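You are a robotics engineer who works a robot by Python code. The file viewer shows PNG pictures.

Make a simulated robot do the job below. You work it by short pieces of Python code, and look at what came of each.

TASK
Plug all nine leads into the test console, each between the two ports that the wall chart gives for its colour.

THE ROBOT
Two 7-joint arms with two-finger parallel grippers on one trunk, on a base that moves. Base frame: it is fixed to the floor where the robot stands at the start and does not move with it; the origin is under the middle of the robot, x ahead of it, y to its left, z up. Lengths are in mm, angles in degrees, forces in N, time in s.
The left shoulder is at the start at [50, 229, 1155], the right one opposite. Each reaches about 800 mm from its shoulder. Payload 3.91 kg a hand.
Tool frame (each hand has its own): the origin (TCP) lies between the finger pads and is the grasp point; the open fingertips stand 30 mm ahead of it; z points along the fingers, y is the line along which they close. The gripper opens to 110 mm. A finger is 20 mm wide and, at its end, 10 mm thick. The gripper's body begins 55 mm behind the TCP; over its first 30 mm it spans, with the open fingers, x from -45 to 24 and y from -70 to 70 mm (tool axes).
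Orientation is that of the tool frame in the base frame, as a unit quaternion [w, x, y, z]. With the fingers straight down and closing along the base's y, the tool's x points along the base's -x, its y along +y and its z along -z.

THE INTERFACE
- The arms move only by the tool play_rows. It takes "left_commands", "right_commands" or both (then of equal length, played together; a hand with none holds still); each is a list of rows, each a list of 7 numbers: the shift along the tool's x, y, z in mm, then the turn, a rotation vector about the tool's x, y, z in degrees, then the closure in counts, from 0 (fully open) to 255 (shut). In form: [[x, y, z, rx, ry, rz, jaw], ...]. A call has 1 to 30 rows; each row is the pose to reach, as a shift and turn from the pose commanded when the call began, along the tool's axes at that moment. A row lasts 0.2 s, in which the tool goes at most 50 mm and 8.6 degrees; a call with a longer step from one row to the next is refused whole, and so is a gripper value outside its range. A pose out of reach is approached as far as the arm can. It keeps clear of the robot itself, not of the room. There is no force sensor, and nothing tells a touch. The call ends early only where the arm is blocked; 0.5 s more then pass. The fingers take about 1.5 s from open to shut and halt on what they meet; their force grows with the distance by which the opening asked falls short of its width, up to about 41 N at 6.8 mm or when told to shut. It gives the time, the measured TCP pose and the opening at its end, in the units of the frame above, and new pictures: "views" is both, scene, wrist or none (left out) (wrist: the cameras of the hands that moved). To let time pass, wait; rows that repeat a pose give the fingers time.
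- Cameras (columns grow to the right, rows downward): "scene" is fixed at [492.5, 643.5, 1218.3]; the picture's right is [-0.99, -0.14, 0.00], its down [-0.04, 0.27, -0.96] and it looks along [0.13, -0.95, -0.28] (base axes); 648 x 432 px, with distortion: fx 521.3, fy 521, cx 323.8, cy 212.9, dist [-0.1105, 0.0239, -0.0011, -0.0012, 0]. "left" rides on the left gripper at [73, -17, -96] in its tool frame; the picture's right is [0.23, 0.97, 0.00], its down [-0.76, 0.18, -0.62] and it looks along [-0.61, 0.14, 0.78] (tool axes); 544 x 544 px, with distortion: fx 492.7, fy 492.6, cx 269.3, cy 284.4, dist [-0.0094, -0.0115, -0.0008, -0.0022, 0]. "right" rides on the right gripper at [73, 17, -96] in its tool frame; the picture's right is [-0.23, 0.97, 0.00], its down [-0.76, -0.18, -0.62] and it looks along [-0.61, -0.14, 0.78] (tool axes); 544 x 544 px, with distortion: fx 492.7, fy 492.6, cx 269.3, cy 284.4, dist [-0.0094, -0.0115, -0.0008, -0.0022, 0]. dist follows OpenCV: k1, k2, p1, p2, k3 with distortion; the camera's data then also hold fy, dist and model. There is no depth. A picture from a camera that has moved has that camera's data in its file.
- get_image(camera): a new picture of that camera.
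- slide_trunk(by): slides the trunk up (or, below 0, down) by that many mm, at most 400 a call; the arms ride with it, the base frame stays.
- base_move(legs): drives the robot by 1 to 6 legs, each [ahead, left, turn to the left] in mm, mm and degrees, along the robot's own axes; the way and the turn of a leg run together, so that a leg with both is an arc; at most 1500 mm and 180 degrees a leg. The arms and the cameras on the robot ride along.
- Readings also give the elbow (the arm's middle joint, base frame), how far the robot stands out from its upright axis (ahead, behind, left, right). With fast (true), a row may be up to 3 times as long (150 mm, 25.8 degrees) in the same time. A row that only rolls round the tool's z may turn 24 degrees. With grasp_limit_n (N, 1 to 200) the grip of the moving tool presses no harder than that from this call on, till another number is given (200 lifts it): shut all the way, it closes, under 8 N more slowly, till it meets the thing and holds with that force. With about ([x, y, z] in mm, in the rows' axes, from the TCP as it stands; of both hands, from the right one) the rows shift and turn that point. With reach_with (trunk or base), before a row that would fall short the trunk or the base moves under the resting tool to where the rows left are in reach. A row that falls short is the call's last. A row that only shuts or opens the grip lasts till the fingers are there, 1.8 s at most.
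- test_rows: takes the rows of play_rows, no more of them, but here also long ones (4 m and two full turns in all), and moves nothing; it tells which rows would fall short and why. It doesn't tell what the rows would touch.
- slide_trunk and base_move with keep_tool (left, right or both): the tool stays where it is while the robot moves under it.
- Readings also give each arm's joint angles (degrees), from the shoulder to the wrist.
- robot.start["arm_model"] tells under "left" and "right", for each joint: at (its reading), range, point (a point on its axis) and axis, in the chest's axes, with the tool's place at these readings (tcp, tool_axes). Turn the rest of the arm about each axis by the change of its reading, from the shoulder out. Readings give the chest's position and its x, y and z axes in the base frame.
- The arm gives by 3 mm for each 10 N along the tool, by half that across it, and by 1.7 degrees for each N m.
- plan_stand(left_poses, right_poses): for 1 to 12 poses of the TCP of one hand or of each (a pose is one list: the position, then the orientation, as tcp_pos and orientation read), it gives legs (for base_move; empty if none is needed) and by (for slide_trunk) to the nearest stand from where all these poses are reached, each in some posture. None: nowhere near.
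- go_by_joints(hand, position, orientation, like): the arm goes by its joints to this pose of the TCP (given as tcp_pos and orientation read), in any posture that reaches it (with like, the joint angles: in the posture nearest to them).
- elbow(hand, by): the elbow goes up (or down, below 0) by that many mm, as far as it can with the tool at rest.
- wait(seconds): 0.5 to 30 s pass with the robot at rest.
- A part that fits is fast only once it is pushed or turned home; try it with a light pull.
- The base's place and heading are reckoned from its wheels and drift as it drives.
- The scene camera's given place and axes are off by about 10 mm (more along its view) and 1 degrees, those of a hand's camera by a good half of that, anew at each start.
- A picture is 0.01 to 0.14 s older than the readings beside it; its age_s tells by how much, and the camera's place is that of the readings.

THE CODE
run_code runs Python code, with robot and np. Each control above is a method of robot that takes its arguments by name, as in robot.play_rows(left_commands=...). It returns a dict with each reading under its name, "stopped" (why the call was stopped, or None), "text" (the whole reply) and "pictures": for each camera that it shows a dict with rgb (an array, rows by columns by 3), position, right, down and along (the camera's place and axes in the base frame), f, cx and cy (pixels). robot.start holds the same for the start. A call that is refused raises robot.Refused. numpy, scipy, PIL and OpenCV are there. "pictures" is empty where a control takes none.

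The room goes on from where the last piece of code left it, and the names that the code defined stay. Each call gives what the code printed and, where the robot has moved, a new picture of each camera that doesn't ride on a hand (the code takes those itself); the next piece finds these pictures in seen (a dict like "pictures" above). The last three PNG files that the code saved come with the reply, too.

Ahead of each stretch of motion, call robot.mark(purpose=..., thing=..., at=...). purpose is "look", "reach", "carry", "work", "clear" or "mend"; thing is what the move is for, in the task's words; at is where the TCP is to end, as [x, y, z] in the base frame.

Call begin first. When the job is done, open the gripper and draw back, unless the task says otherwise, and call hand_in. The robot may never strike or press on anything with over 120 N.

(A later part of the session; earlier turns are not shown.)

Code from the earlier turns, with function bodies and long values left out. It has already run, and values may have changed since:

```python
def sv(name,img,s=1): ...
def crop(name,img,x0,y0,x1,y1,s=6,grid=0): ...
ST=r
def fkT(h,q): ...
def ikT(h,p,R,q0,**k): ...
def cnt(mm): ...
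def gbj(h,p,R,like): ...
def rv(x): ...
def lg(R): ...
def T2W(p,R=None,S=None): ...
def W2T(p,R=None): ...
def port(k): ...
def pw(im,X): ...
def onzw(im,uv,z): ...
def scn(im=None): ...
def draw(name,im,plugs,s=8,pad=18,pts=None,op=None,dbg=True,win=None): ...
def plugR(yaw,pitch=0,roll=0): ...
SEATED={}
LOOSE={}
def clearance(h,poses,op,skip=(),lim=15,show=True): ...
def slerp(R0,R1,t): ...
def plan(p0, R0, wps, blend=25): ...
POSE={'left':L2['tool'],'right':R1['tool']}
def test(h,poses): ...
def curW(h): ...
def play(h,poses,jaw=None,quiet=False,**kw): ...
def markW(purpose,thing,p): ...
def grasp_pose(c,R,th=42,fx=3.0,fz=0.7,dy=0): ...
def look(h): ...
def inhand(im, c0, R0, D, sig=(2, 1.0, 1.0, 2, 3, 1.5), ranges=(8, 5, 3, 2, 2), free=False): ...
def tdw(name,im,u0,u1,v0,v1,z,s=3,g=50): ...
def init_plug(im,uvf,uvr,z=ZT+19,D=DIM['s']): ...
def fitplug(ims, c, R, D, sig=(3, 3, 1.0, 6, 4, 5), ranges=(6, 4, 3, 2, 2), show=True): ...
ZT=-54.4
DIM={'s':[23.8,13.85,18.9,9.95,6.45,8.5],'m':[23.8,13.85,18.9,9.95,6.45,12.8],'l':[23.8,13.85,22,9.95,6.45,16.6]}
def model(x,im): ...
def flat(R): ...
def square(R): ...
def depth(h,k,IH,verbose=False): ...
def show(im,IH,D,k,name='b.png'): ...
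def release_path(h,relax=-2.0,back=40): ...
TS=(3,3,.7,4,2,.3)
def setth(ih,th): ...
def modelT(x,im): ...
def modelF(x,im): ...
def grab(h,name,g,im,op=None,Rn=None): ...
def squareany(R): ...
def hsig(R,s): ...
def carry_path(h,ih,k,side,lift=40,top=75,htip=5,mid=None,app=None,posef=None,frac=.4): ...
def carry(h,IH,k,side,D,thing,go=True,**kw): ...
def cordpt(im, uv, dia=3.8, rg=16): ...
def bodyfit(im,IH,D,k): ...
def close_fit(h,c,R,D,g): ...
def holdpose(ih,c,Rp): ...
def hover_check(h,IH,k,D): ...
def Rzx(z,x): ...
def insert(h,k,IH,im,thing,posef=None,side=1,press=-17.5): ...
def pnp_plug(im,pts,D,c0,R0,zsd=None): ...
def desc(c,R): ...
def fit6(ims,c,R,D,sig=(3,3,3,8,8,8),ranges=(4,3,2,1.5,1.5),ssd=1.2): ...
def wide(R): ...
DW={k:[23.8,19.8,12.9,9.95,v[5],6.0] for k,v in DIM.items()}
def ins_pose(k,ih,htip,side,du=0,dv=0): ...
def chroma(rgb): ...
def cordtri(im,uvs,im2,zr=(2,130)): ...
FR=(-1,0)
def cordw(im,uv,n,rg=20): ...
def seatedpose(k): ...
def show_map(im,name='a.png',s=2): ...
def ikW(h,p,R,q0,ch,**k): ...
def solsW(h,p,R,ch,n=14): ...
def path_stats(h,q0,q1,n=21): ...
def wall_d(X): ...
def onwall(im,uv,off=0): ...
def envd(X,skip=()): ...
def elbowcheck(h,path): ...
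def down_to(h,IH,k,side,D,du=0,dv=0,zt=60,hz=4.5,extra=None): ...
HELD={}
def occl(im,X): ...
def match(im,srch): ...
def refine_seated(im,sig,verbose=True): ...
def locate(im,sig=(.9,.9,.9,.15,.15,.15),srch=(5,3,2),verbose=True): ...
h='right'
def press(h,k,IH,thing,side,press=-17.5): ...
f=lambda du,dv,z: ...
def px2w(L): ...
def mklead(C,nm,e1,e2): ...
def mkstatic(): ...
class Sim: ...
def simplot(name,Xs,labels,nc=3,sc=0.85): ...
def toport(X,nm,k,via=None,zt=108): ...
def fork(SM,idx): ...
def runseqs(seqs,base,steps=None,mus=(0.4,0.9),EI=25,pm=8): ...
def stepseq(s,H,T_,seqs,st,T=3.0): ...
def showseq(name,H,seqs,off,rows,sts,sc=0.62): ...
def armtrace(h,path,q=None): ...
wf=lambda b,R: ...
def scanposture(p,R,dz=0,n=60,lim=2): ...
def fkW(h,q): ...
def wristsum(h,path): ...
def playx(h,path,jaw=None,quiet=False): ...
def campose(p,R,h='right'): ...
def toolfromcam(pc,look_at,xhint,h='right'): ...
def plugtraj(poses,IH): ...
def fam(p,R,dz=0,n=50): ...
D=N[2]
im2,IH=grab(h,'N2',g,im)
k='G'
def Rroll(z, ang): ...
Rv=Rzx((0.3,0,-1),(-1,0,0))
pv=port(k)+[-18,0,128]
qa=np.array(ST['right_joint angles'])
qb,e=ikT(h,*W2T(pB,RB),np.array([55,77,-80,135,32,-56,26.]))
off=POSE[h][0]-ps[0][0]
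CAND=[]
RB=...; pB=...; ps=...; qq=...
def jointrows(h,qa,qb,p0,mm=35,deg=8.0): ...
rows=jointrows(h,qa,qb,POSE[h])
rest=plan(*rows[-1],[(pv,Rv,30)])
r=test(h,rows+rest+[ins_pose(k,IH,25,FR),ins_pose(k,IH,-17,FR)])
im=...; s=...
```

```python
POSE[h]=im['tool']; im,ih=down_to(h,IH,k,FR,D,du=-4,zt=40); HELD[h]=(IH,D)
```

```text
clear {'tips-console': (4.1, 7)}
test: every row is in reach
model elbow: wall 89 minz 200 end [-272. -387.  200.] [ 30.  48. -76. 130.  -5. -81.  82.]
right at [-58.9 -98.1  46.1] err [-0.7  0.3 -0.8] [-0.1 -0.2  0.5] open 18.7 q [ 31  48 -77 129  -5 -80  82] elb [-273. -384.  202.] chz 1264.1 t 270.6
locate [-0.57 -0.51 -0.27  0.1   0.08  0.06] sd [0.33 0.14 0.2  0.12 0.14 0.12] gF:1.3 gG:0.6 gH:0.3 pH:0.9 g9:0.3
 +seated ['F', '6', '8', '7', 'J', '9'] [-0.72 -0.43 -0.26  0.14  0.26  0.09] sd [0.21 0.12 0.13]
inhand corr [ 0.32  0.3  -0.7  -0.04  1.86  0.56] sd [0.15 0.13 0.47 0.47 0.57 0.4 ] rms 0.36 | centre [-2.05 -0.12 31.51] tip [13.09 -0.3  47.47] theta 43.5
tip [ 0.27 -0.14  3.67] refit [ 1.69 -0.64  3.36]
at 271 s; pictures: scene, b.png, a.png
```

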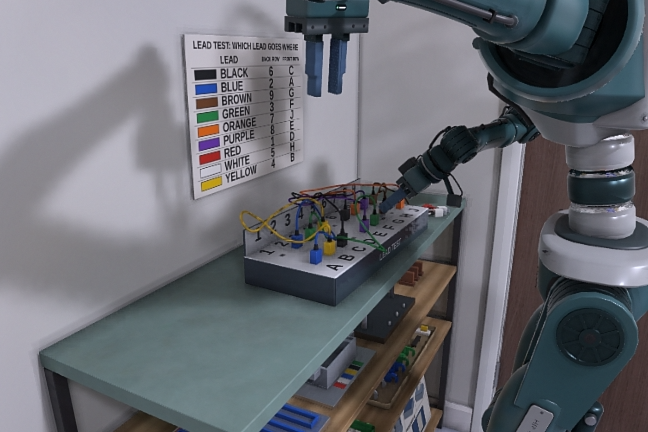

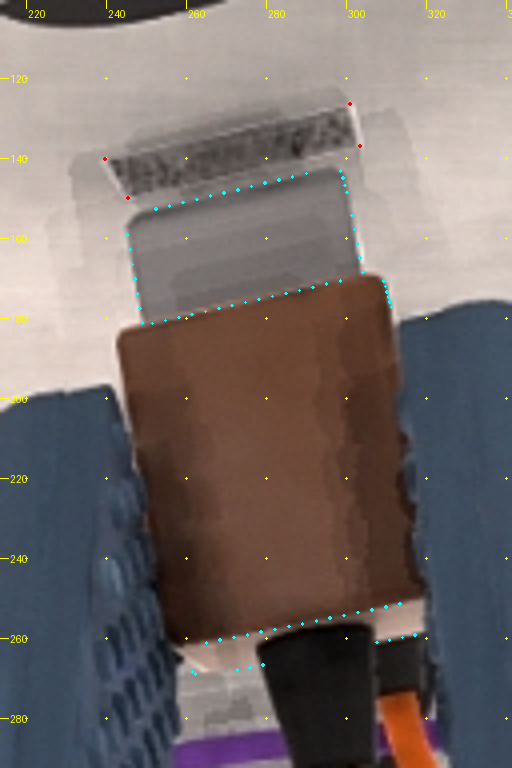

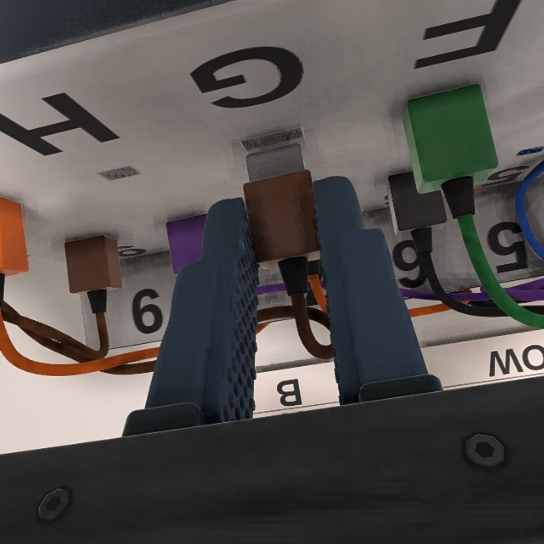

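```python
IH=(0.3*IH[0]+0.7*ih[0],slerp(IH[1],ih[1],0.65)); HELD[h]=(IH,D)
ok,im=insert(h,k,IH,im,'brown lead',side=FR); show(im,IH,D,k); sv('a.png',im['rgb'],1.3)
```

```text
tip [-0.19 -0.25 -2.49] cmd [ 0. -0. -5.] nfeat 5 open 18.7
  tip [-0.16  0.15 -9.85] cmd [  0.   -0.  -17.5] nfeat 5 open 18.7
  tip [-0.3   0.13 -9.86] cmd [ 0.   -0.   -7.85] nfeat 5 open 18.7
HOLDS
at 273 s; pictures: scene, b.png, a.png
```

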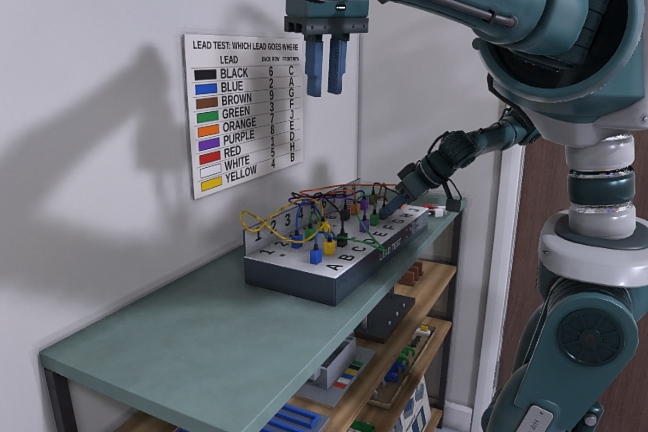

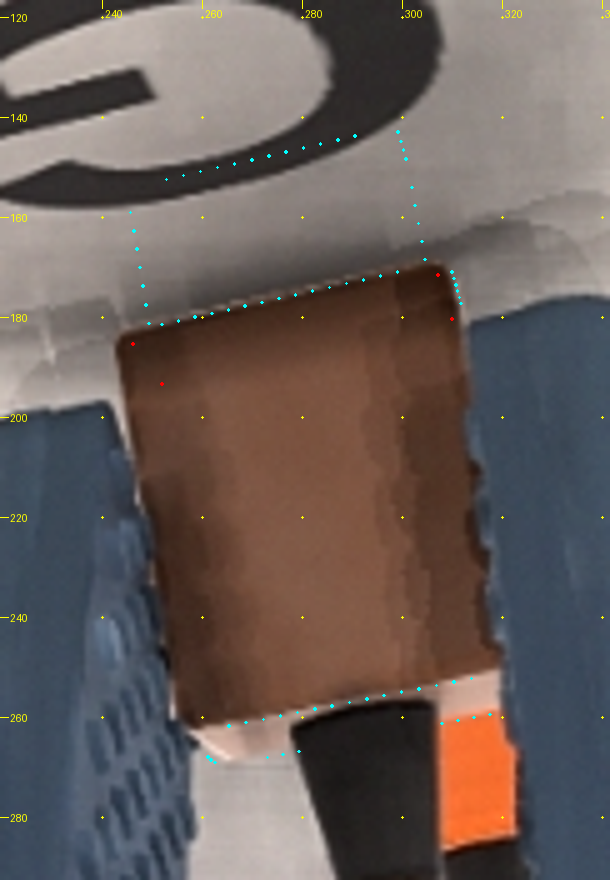

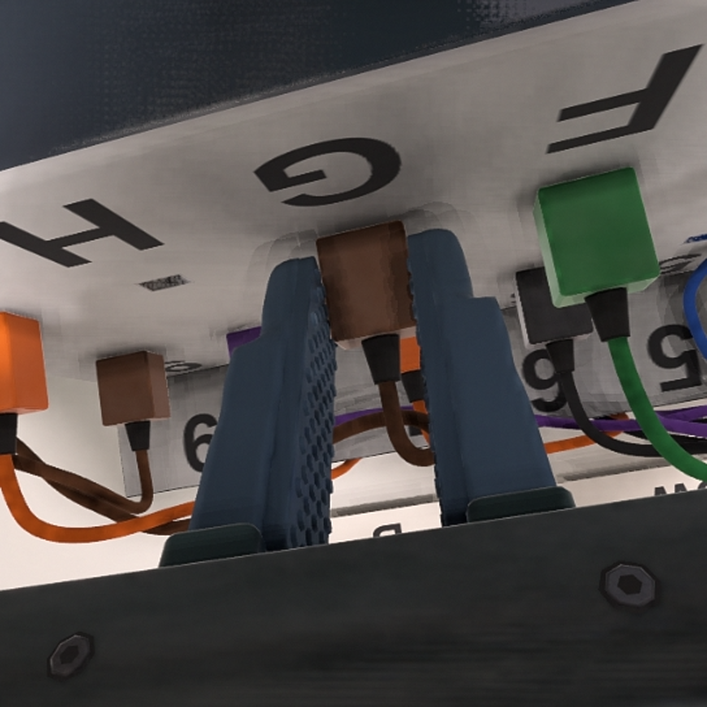

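```python
SEATED['G']='brown'; HELD[h]=None
for n_ in ('W1','W2','R1','R2'): LOOSE.pop(n_,None)
L=toolfromcam(np.array([-85,-345,235.]),(25,-335,ZT),(-1,-0.1,0)); print(L[0].round(),L[1].round(2))
p1,R_,back=release_path(h)
path=plan(p1,R_,[(back,R_,16,16),(np.array([-70,-170,135.]),slerp(R_,L[1],0.55),35,45),(*L,35)])
Q=wristsum(h,path); clearance(h,path[:4],27,skip=('G',)); clearance(h,path[4:],90); r=test(h,path)
if 'every row' in r['text']:
    markW('clear','brown lead',back); play(h,[(p1,R_)],cnt(27),quiet=True); play(h,path[:3],quiet=True)
    markW('reach','white lead',L[0]); playx(h,path[3:],[cnt(27)]*4+[cnt(90)]*(len(path)-7))
    R11=look(h); sv('a.png',np.clip(R11['rgb']*1.3,0,255),1.6); tdw('b.png',R11,-130,220,-500,-180,ZT+4,s=3)
```

```text
[ -43. -340.  121.] [[-0.96 -0.03 -0.29]
 [-0.08  0.98  0.16]
 [ 0.28  0.17 -0.94]]
q5 -4..91 q6 -101..-81 q7 17..82 q3 -77..-56 q4 90..138 maxstep 17 err 0.2 elbow-wall 30 fore 45 [  53.   67.  -57.   90.   91. -101.   17.]
clear {}
clear {}
test: every row is in reach
right at [ -45.7 -339.1  121.9] err [-2.4  1.3  1.1] [ 0.2 -0.1 -0.2] open 89.2 q [  51   68  -55   91   91 -101   17] elb [-278. -452.  313.] chz 1265.2 t 277.2
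at 277 s; pictures: scene, a.png, b.png
```

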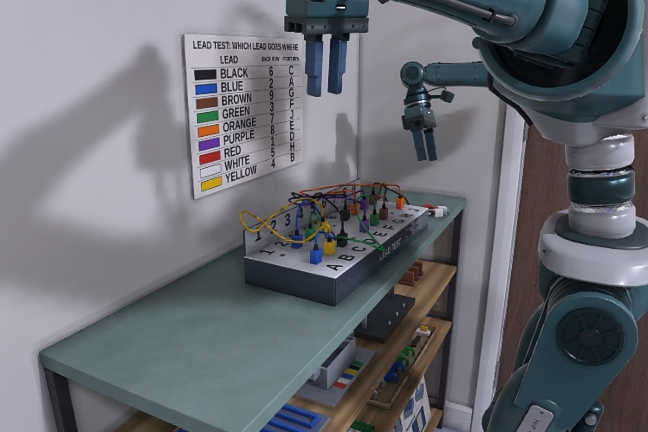

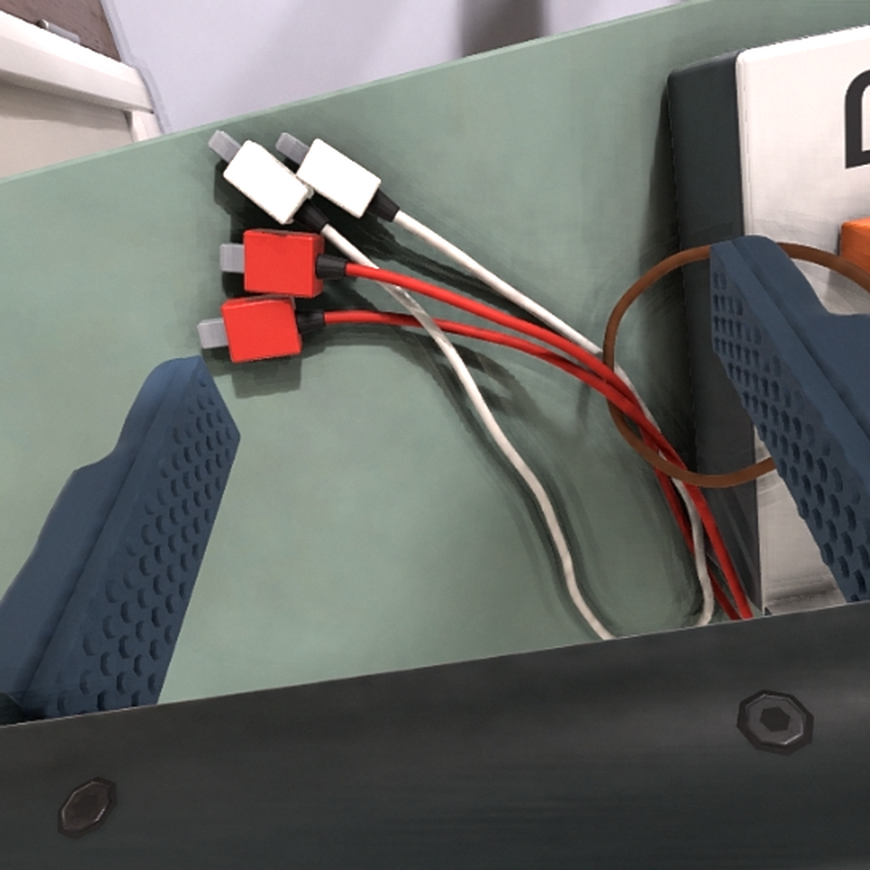

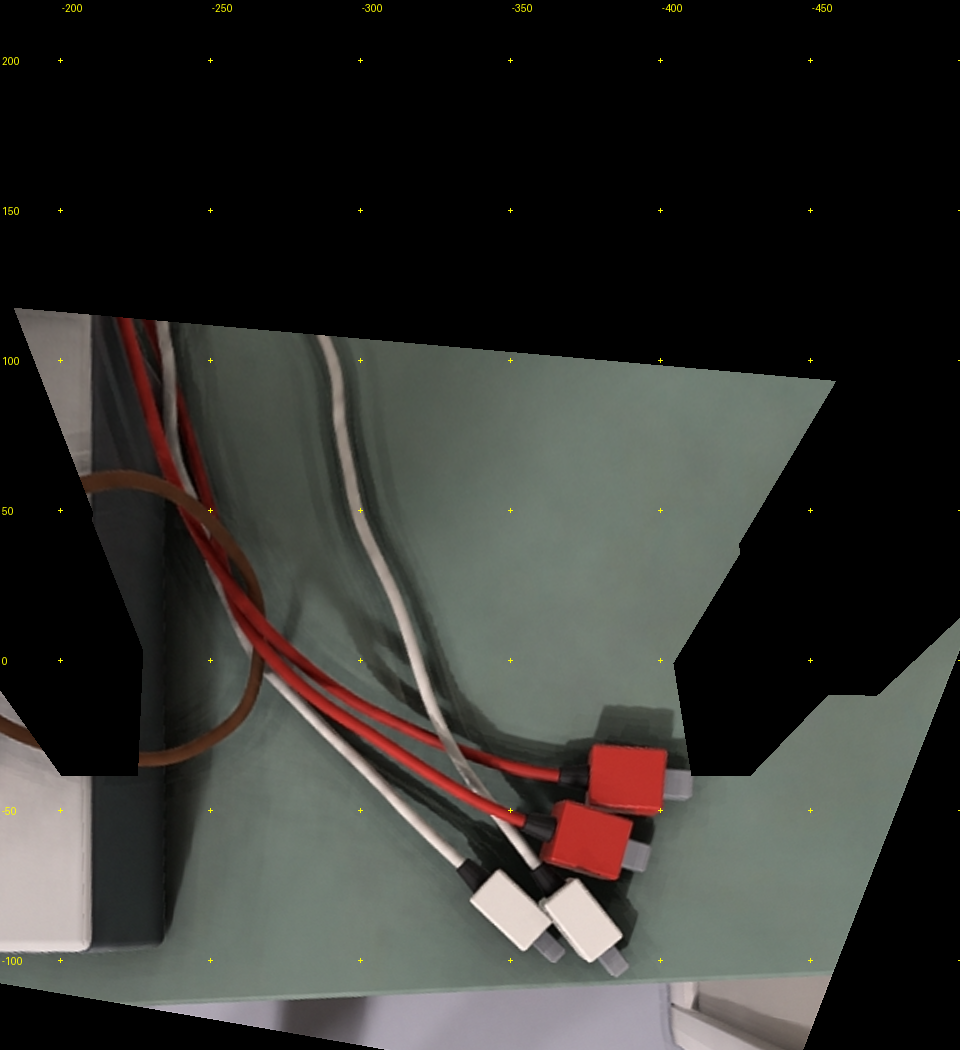

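```python
im=R11; crop('a.png',np.clip(im['rgb']*1.1,0,255),110,65,290,245,5,20)
def initfit(im,uvf,uvr,fl,D,sig=TS):
    c,yw=init_plug(im,uvf,uvr,z=-41.3 if fl else ZT+19); c[2]=-47.8 if fl else -44.9
    return fitplug([im],c,plugR(yw),D,sig=sig)
S_=(3,3,2.5,4,6,6)
PW1=initfit(im,(191,98),(231,124),0,DIM['s']); PW2=initfit(im,(147,99),(186,128),0,DIM['s'])
PR1=initfit(im,(153,163),(199,165),1,DW['s'],S_); PR2=initfit(im,(141,208),(187,204),1,DW['s'],S_)
draw('b.png',im,[PW1,PW2,PR1,PR2],pad=20)
```

```text
init len 23.5
plug [ -83.72 -350.24  -44.59] yaw -133.8 nose-down 0.0 y-axis tilt 0.0 sd [0.17 0.18 0.66 0.51 1.53 0.29] rms 0.31
init len 23.2
plug [ -86.61 -372.84  -44.9 ] yaw -141.6 nose-down 2.4 y-axis tilt -0.1 sd [0.14 0.16 0.68 0.58 1.24 0.27] rms 0.36
init len 24.3
plug [ -60.79 -374.58  -46.31] yaw -105.5 nose-down 11.8 y-axis tilt -0.3 sd [0.17 0.21 1.5  0.56 1.13 1.17] rms 0.37
init len 25.2
plug [ -40.67 -387.95  -48.16] yaw -94.9 nose-down -0.4 y-axis tilt -0.6 sd [0.24 0.26 1.42 0.57 1.51 0.86] rms 0.34
at 277 s; pictures: a.png, b.png
```

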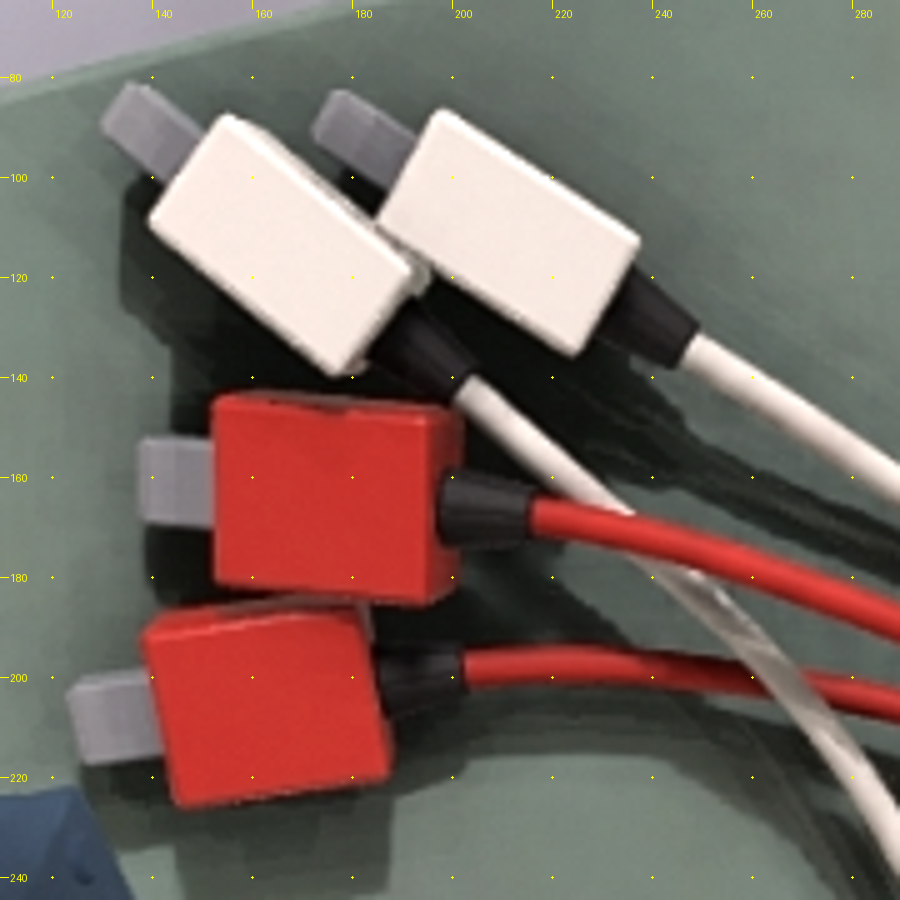

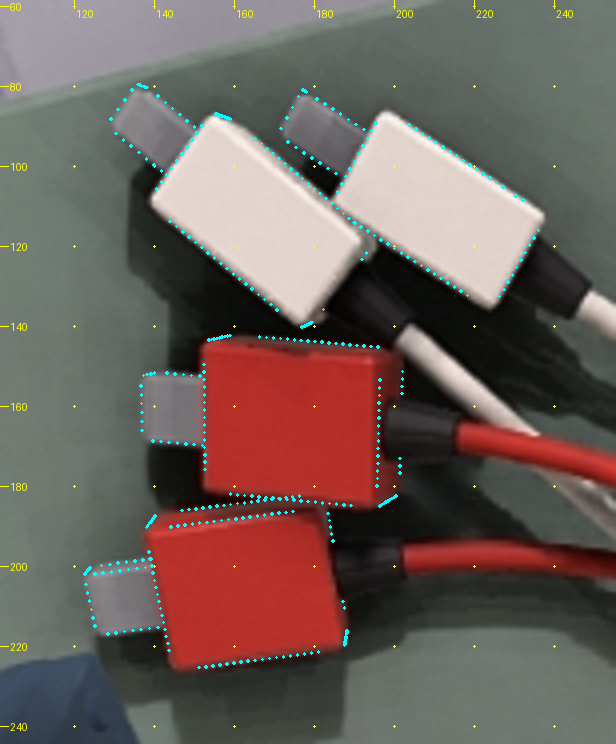

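```python
LOOSE.update({'W1':PW1,'W2':PW2,'R1':PR1,'R2':PR2}); c=np.r_[PW1[0][:2],-44.8]; Rw=flat(PW1[1]); D=PW1[2]
for th in (39,41,43):
    g=grasp_pose(c,Rw,th,-0.3,1.2,dy=-1.6); gb=(g[0]-Rw[:,0]*17,g[1]); print(th,end=' '); clearance(h,[gb,g],19,skip=('W1',))
g=grasp_pose(c,Rw,40,-0.3,1.2,dy=-1.6); gb=(g[0]-Rw[:,0]*17,g[1]); POSE[h]=curW(h)
path=plan(*POSE[h],[(gb[0]+[0,0,36],g[1],25)]); rest=plan(*path[-1],[(*gb,12),(*g,8)]); Q=wristsum(h,path+rest); r=test(h,path+rest); clearance(h,path,60)
IHn=(g[1].T@(c-g[0]),g[1].T@Rw); clearance(h,[ins_pose('H',IHn,-10,-1)],13)
```

```text
39 clear {'body-console': (-2.1, 0), 'tips-W2': (0.2, 1), 'tips-R1': (0.7, 1), 'tips-table': (3.0, 0), 'wrist-s9': (9.7, 0), 'wrist-plate': (9.8, 0), 'body-sJ': (9.9, 0)}
41 clear {'body-console': (-0.4, 0), 'tips-W2': (-0.0, 1), 'tips-R1': (0.7, 1), 'tips-table': (3.3, 1), 'body-sJ': (11.6, 0)}
43 clear {'tips-W2': (-0.3, 1), 'tips-R1': (0.8, 1), 'tips-table': (3.5, 1), 'body-console': (3.7, 0), 'body-sJ': (14.1, 0)}
q5 67..87 q6 -112..-105 q7 -9..14 q3 -97..-58 q4 70..90 maxstep 9 err 0.2 elbow-wall 38 fore 53 [  59.   42.  -97.   72.   67. -107.   -8.]
test: every row is in reach
clear {}
clear {'tips-console': (5.9, 0), 'fing-sJ': (9.2, 0), 'tips-sJ': (14.2, 0)}
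at 277 s; pictures: scene
```

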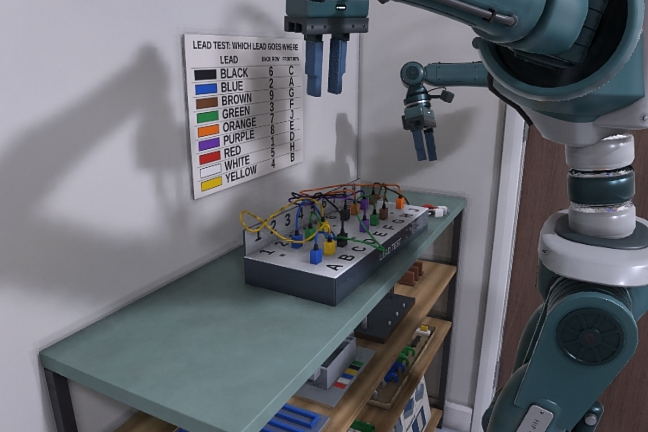

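```python
def slidein(c,Rw,th0,th1,fx,fz,dy,back):
    return grasp_pose(c,Rw,th0,fx-back,fz,dy=dy),grasp_pose(c,Rw,th1,fx,fz,dy=dy)
gb,g=slidein(c,Rw,47,40.5,-0.3,1.2,-1.6,17); clearance(h,[gb]+plan(*gb,[(*g,4)]),19,skip=('W1',))
path=plan(*POSE[h],[(gb[0]+[0,0,34],gb[1],25)]); r=test(h,path+[gb,g])
markW('reach','white lead',g[0]); playx(h,path,cnt(19)); im=look(h)
PW1=fitplug([im],*PW1,sig=TS); PW2=fitplug([im],*PW2,sig=TS); draw('b.png',im,[PW1,PW2],pad=50); sv('a.png',im['rgb'],1.4)
```

```text
clear {'tips-W2': (0.0, 4), 'tips-R1': (0.7, 4), 'tips-table': (3.2, 4), 'body-console': (7.7, 4)}
test: every row is in reach
right at [ -56.9 -322.3   11.2] err [ 1.8 -0.4 -1.2] [-0.4 -0.1 -0.1] open 18.8 q [  61   47  -92   81   67 -108   -7] elb [-191. -380.  281.] chz 1265.0 t 279.1
plug [ -83.34 -350.1   -45.28] yaw -133.0 nose-down 0.9 y-axis tilt -0.0 sd [0.12 0.21 0.59 0.39 0.65 0.27] rms 0.40
plug [ -86.17 -372.62  -45.26] yaw -140.1 nose-down 5.2 y-axis tilt -0.0 sd [0.11 0.23 0.52 0.38 0.53 0.25] rms 0.35
at 279 s; pictures: scene, b.png, a.png
```

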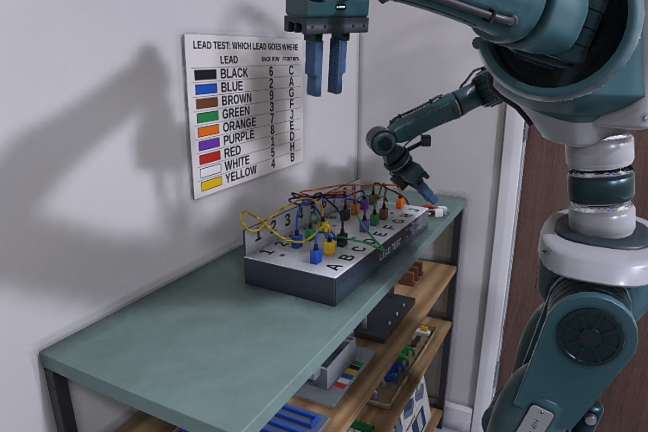

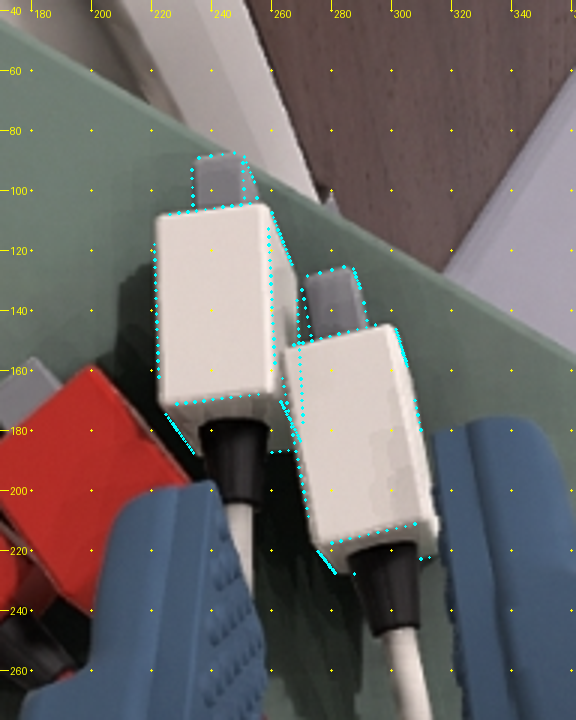

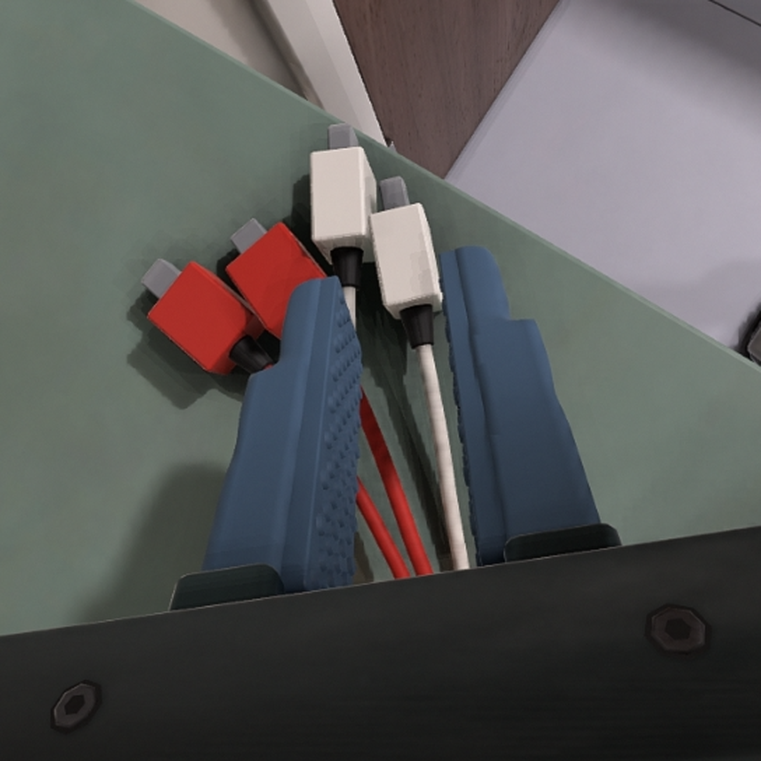

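```python
c=np.r_[PW1[0][:2],-45.0]; Rw=flat(PW1[1]); POSE[h]=im['tool']
gb,g=slidein(c,Rw,47,40.5,-0.3,1.2,-1.7,16)
path=plan(*POSE[h],[(gb[0]+[0,0,15],gb[1],12,5),(*gb,9,5),(*g,7)]); playx(h,path); im=look(h)
PW1=fitplug([im],*PW1,sig=TS); draw('b.png',im,[PW1],pad=70); print(im['tool'][1].T@(PW1[0]-im['tool'][0]))
```

```text
right at [ -68.8 -332.8  -24.6] err [-0.  -0.7 -0.3] [ 0.2 -0.5 -0.2] open 18.8 q [  58   42  -94   74   65 -108   -9] elb [-184. -365.  259.] chz 1264.8 t 280.4
plug [ -83.51 -351.41  -45.73] yaw -133.0 nose-down 0.8 y-axis tilt -0.1 sd [0.09 0.17 0.42 0.25 0.5  0.23] rms 0.29
[-0.78 -1.83 32.15]
at 280 s; pictures: scene, b.png
```

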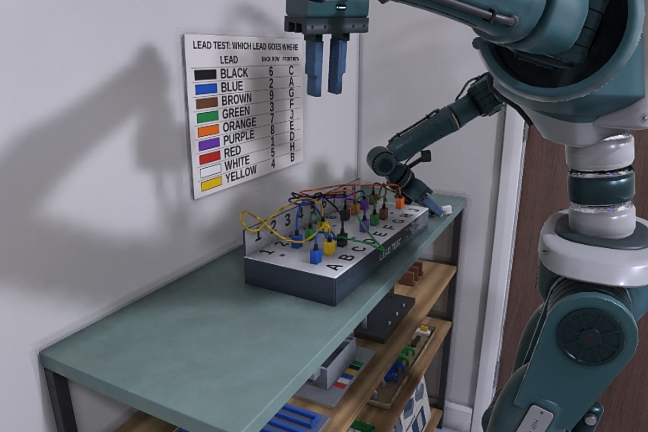

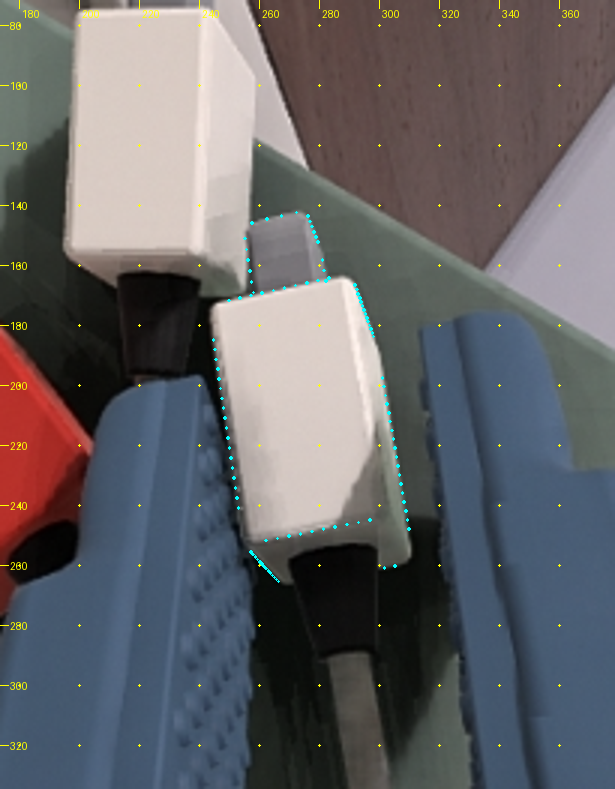

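```python
POSE[h]=im['tool']; g=(POSE[h][0]+Rw[:,0]*0.7+Rw[:,1]*1.2+[0,0,-0.3],POSE[h][1]); play(h,[g],255); im2=look(h)
cn=im['tool'][1].T@(PW1[0]-g[0]); cn[1]=0; Rn=squareany(im['tool'][1].T@flat(PW1[1]))
IH=inhand(im2,cn,Rn,D,sig=hsig(Rn,(3,.3,1.2,.5,2.5,.7))); pt,Rt=im2['tool'];draw('b.png',im2,[(pt+Rt@IH[0],Rt@IH[1],D)],pad=60)
cP=g[0]+g[1]@IH[0]; dR=rv(Rw[:,1]*7); b1=holdpose(IH,cP-Rw[:,0]*15+Rw[:,1]*2.5+[0,0,2.0],dR@g[1]@IH[1]); print(b1[1][:,2],g[1][:,2]); clearance(h,[b1],13,skip=('W1','W2'))
```

```text
right at [ -70.  -333.9  -23.1] err [-1.7  0.2  1.2] [-0.1  0.2 -0.1] open 12.3 q [  58   42  -94   74   65 -108   -9] elb [-184. -365.  259.] chz 1264.9 t 281.1
inhand corr [-0.15  0.04 -0.22 -0.12  0.29  0.3 ] sd [0.41 0.14 0.88 0.45 0.82 0.44] rms 0.31 | centre [-1.28 -0.04 31.45] tip [13.07 -0.16 48.13] theta 40.7
[-0.46 -0.49 -0.74] [-0.51 -0.55 -0.66]
clear {'tips-R1': (4.9, 0), 'tips-table': (5.6, 0), 'body-console': (14.7, 0)}
at 281 s; pictures: scene, b.png
```

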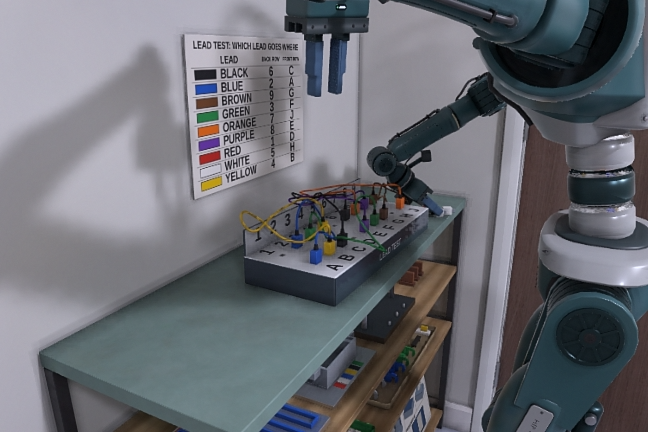

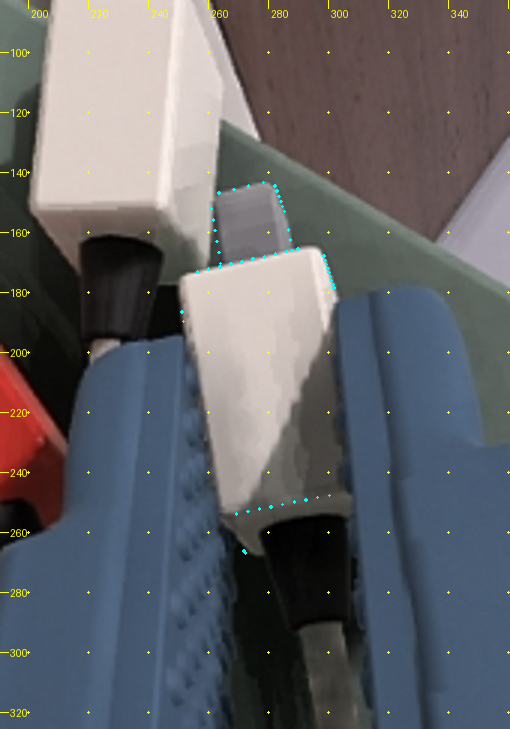

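```python
IH=(IH[0]+IH[1][:,2]*0.2,IH[1]); LOOSE.pop('W1'); k='H'
markW('carry','white lead, to port H',ins_pose(k,IH,4,-1)[0])
b2=(b1[0]-Rw[:,0]*10+[0,0,45],b1[1]); playx(h,plan(*POSE[h],[(*b1,7,4),(*b2,16)])); im=look(h); sv('a.png',im['rgb'],1.5)
s=scn(); crop('b.png',np.clip(s['rgb']*1.25,0,255),360,150,480,240,8,10)
```

```text
right at [ -52.2 -318.9   25.6] err [-0.9  0.7  0.3] [-0.   0.2 -0.1] open 12.3 q [  64   47  -93   83   69 -109   -7] elb [-188. -385.  292.] chz 1264.8 t 282.6
at 283 s; pictures: scene, a.png, b.png
```

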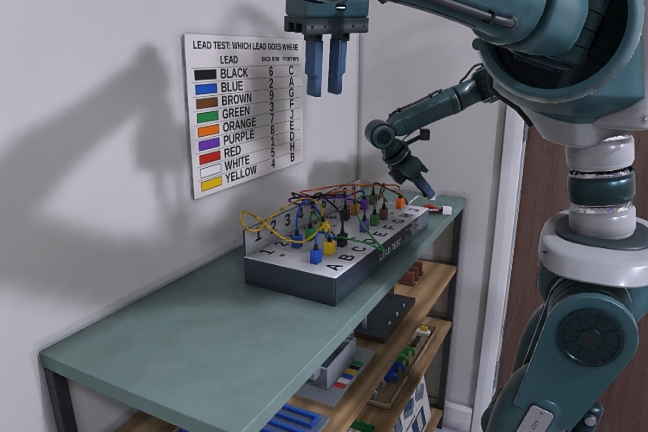

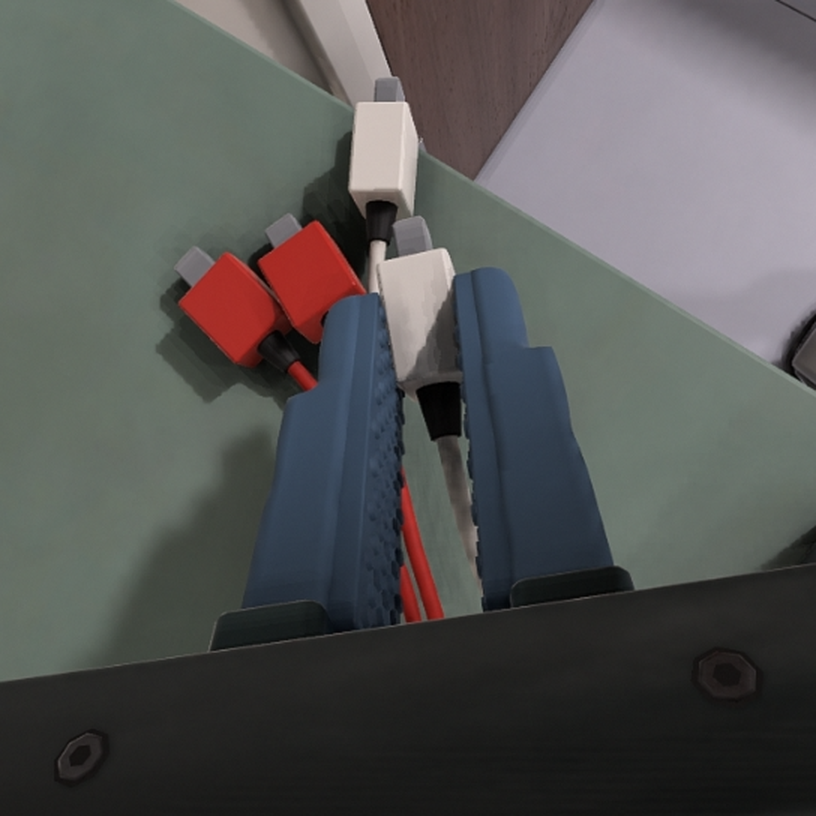

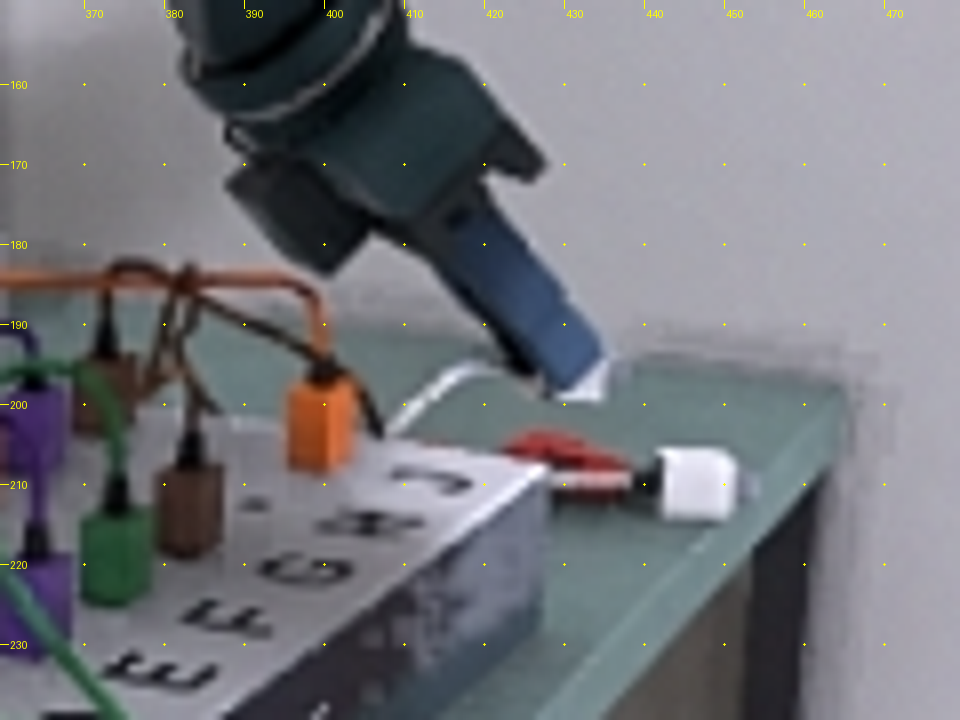

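```python
p,R=POSE[h]; Rv=Rzx((0,0.25,-1),(0,-1,0))
path=plan(p,R,[(np.array([-25,-270,115.]),slerp(R,Rv,0.45),30,45),(port(k)+[0,-22,135],Rv,30)]); rest=plan(*path[-1],[(*ins_pose(k,IH,45,-1),25),(*ins_pose(k,IH,-17,-1),15)])
Q=wristsum(h,path+rest); clearance(h,path,13); r=test(h,path+rest)
if 'every row' in r['text']:
    playx(h,path); im=look(h); locate(im); show_map(im)
    s=scn(); crop('b.png',np.clip(s['rgb']*1.25,0,255),360,150,480,240,8,10)
```

```text
q5 70..110 q6 -107..-52 q7 -76..-10 q3 -91..-73 q4 89..114 maxstep 10 err 0.1 elbow-wall 31 fore 46 [ 46.  63. -74.  97. 110. -52. -76.]
clear {}
test: every row is in reach
right at [ -35.1 -168.8  135.8] err [0.  0.6 0.8] [-0.2  0.2 -0.2] open 12.3 q [ 67  62 -75 114  87 -78 -39] elb [-240. -436.  328.] chz 1264.0 t 284.8
locate [ 0.35 -0.04  0.13  0.03 -0.01 -0.  ] sd [0.34 0.36 0.46 0.13 0.12 0.09] gF:0.4 gG:0.0 gH:0.0 pH:0.2 g6:0.1 g7:0.2 g8:0.2
 +seated ['6', '8', '7', '9', 'G'] [ 0.57 -0.2   0.55 -0.05  0.09 -0.02] sd [0.31 0.32 0.32]
at 285 s; pictures: scene, a.png, b.png
```

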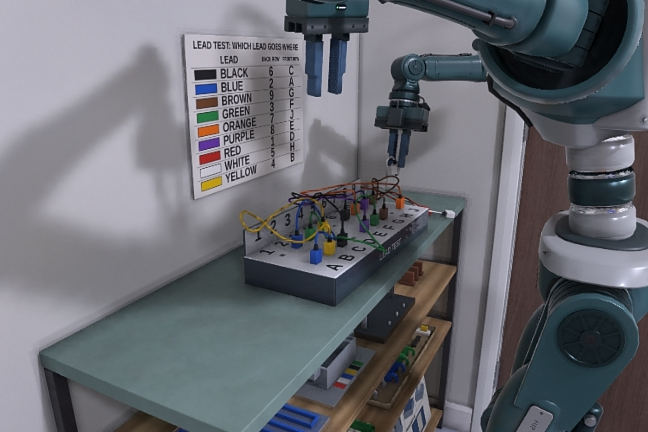

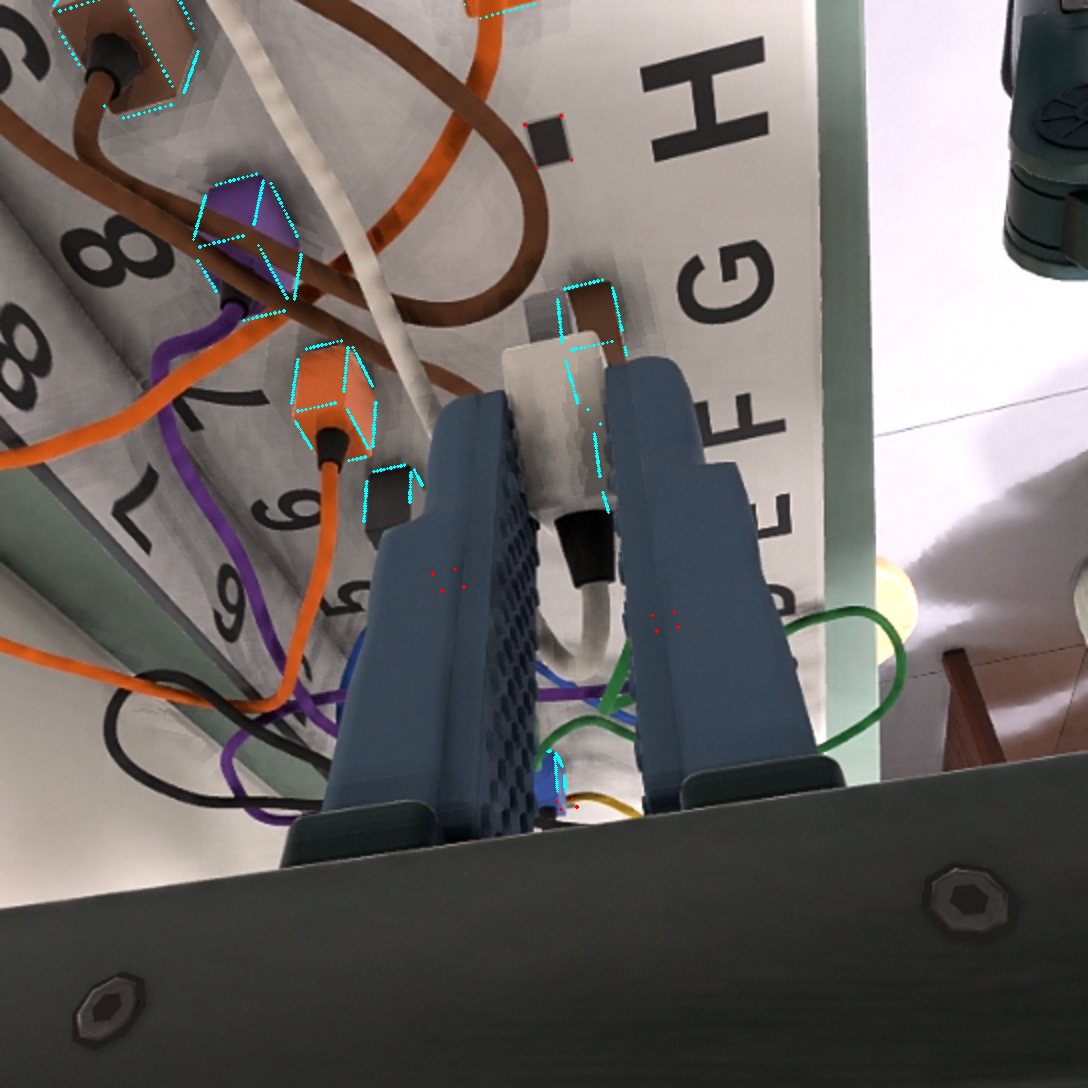

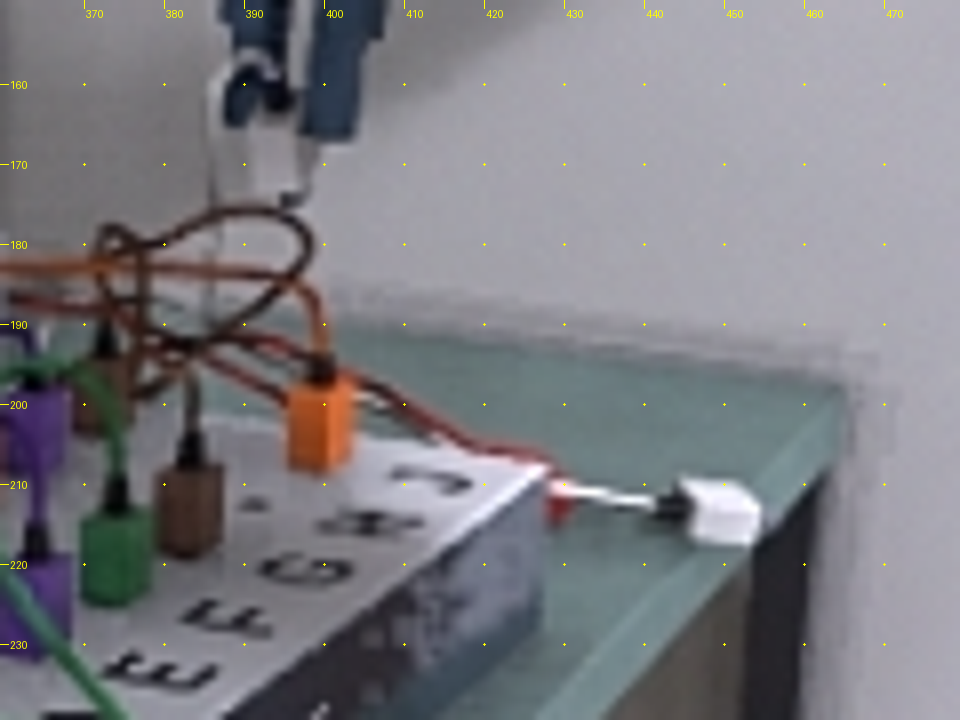

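```python
for uv in [(170,7),(215,35),(255,70),(270,105),(255,145),(220,157),(180,145),(130,122)]:
    print(uv,[onzw(im,uv,z).round().tolist() for z in (55,70,85)],[pw(s,onzw(im,uv,z)[None])[0].round(1).tolist() for z in (55,70,85)], cordpt(im,uv,4.3)[0].round())
```

```text
(170, 7) [[-14.0, -205.0, 55.0], [-17.0, -211.0, 70.0], [-20.0, -216.0, 85.0]] [[392.9, 182.6], [395.3, 176.1], [397.8, 169.6]] [ -10. -198.   35.]
(215, 35) [[-24.0, -194.0, 55.0], [-26.0, -201.0, 70.0], [-29.0, -207.0, 85.0]] [[395.1, 184.0], [397.4, 177.3], [399.6, 170.6]] [ -21. -187.   40.]
(255, 70) [[-33.0, -180.0, 55.0], [-34.0, -188.0, 70.0], [-36.0, -196.0, 85.0]] [[396.4, 185.7], [398.6, 178.8], [400.7, 171.9]] [ -31. -175.   48.]
(270, 105) [[-35.0, -166.0, 55.0], [-36.0, -175.0, 70.0], [-37.0, -185.0, 85.0]] [[394.9, 187.1], [397.3, 179.9], [399.6, 172.8]] [ -33. -163.   51.]
(255, 145) [[-25.0, -151.0, 55.0], [-28.0, -162.0, 70.0], [-30.0, -173.0, 85.0]] [[388.7, 188.0], [391.7, 180.7], [394.6, 173.5]] [ -26. -156.   61.]
(220, 157) [[-11.0, -150.0, 55.0], [-15.0, -161.0, 70.0], [-18.0, -172.0, 85.0]] [[382.6, 187.4], [386.2, 180.2], [389.7, 173.0]] [ -14. -159.   67.]
(180, 145) [[2.0, -159.0, 55.0], [-3.0, -169.0, 70.0], [-8.0, -179.0, 85.0]] [[379.2, 185.9], [383.1, 178.9], [386.9, 172.0]] [ 2281.  4571. -6940.]
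(130, 122) [[15.0, -173.0, 55.0], [9.0, -181.0, 70.0], [2.0, -190.0, 85.0]] [[376.4, 184.0], [380.5, 177.3], [384.5, 170.6]] [  23. -160.   35.]
at 285 s; pictures: none, as the robot has not moved
```

```python
POSE[h]=im['tool']; f=lambda du,dv,z: ins_pose(k,IH,z,-1,du,dv)
wps=[(*f(-30,3,62),25,20),(*f(-30,2,16),16,8),(*f(0,2,14),12,5),(*f(0,0,4.5),8)]
path=plan(*POSE[h],wps);clearance(h,path+[f(0,0,-10)],13);r=test(h,path+[f(0,0,-17)]);wristsum(h,path)
if 'every row' in r['text']:
    playx(h,path); im,ih=hover_check(h,IH,k,D); HELD[h]=(IH,D)
```

```text
clear {'tips-console': (5.7, 9), 'fing-sJ': (8.6, 9), 'tips-sJ': (13.5, 9)}
test: every row is in reach
q5 92..110 q6 -70..-51 q7 -74..-46 q3 -74..-72 q4 100..114 maxstep 10 err 0.1 elbow-wall 29 fore 44 [ 48.  65. -74. 100. 110. -53. -74.]
right at [ -35.8 -167.7   48.6] err [-0.7  1.  -0.9] [ 0.1 -0.2  0.2] open 12.3 q [ 48  65 -73 100 110 -53 -74] elb [-272. -444.  297.] chz 1265.7 t 286.9
locate [ 0.28 -0.23  0.1   0.05 -0.   -0.02] sd [0.21 0.72 0.4  0.13 0.15 0.12] gF:0.4 gG:0.1 gH:0.2
 +seated ['6', '8', '7', 'J', 'G'] [ 0.36 -0.49  0.16  0.01  0.1  -0.03] sd [0.15 0.3  0.17]
inhand corr [-0.12 -0.11  0.18  0.05 -0.74 -0.04] sd [0.44 0.15 0.85 0.48 1.44 0.57] rms 0.36 | centre [-1.07  0.07 31.12] tip [13.49 -0.03 47.61] theta 41.4
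tip [-0.82  0.35  3.3 ] refit [-0.95 -0.11  3.42]
at 288 s; pictures: scene, b.png, a.png
```

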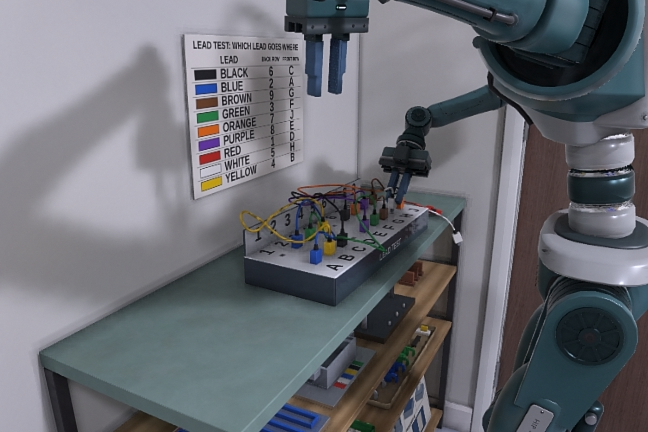

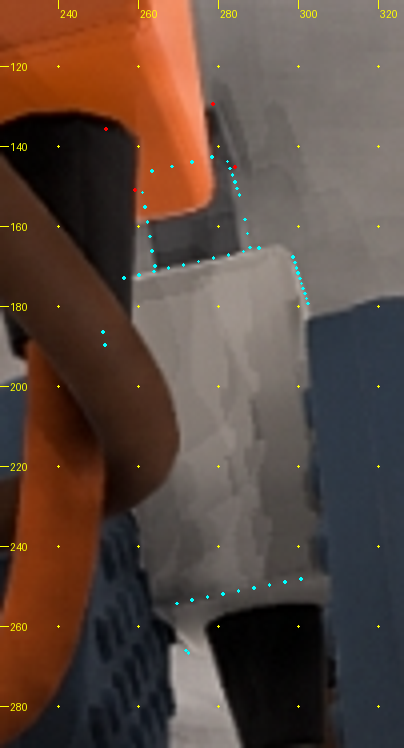

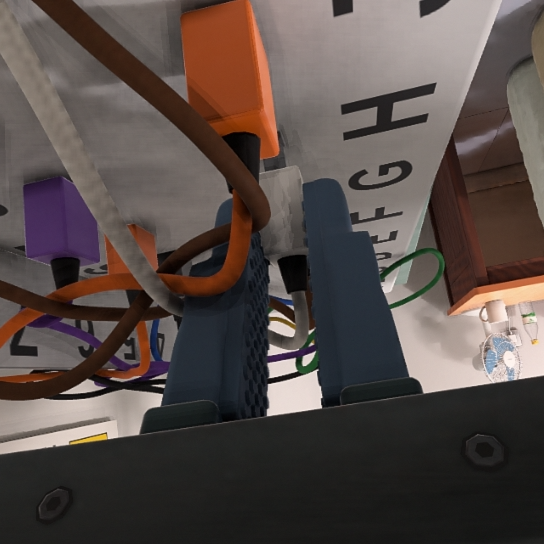

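```python
IH=((IH[0]+ih[0])/2,slerp(IH[1],ih[1],0.3)); HELD[h]=(IH,D)
ok,im=insert(h,k,IH,im,'white lead',side=-1); show(im,IH,D,k); sv('a.png',im['rgb'],1.3)
s=scn(); crop('c.png',np.clip(s['rgb']*1.25,0,255),380,170,490,270,8,10)
```

```text
tip [-0.1   0.22 -2.35] cmd [ 0. -0. -5.] nfeat 4 open 12.3
  tip [ 0.03 -0.82 -9.84] cmd [  0.   -0.  -17.5] nfeat 3 open 12.3
  tip [ -0.12   0.02 -10.04] cmd [ 0.   -0.   -7.84] nfeat 3 open 12.3
HOLDS
at 291 s; pictures: scene, b.png, a.png, c.png
```

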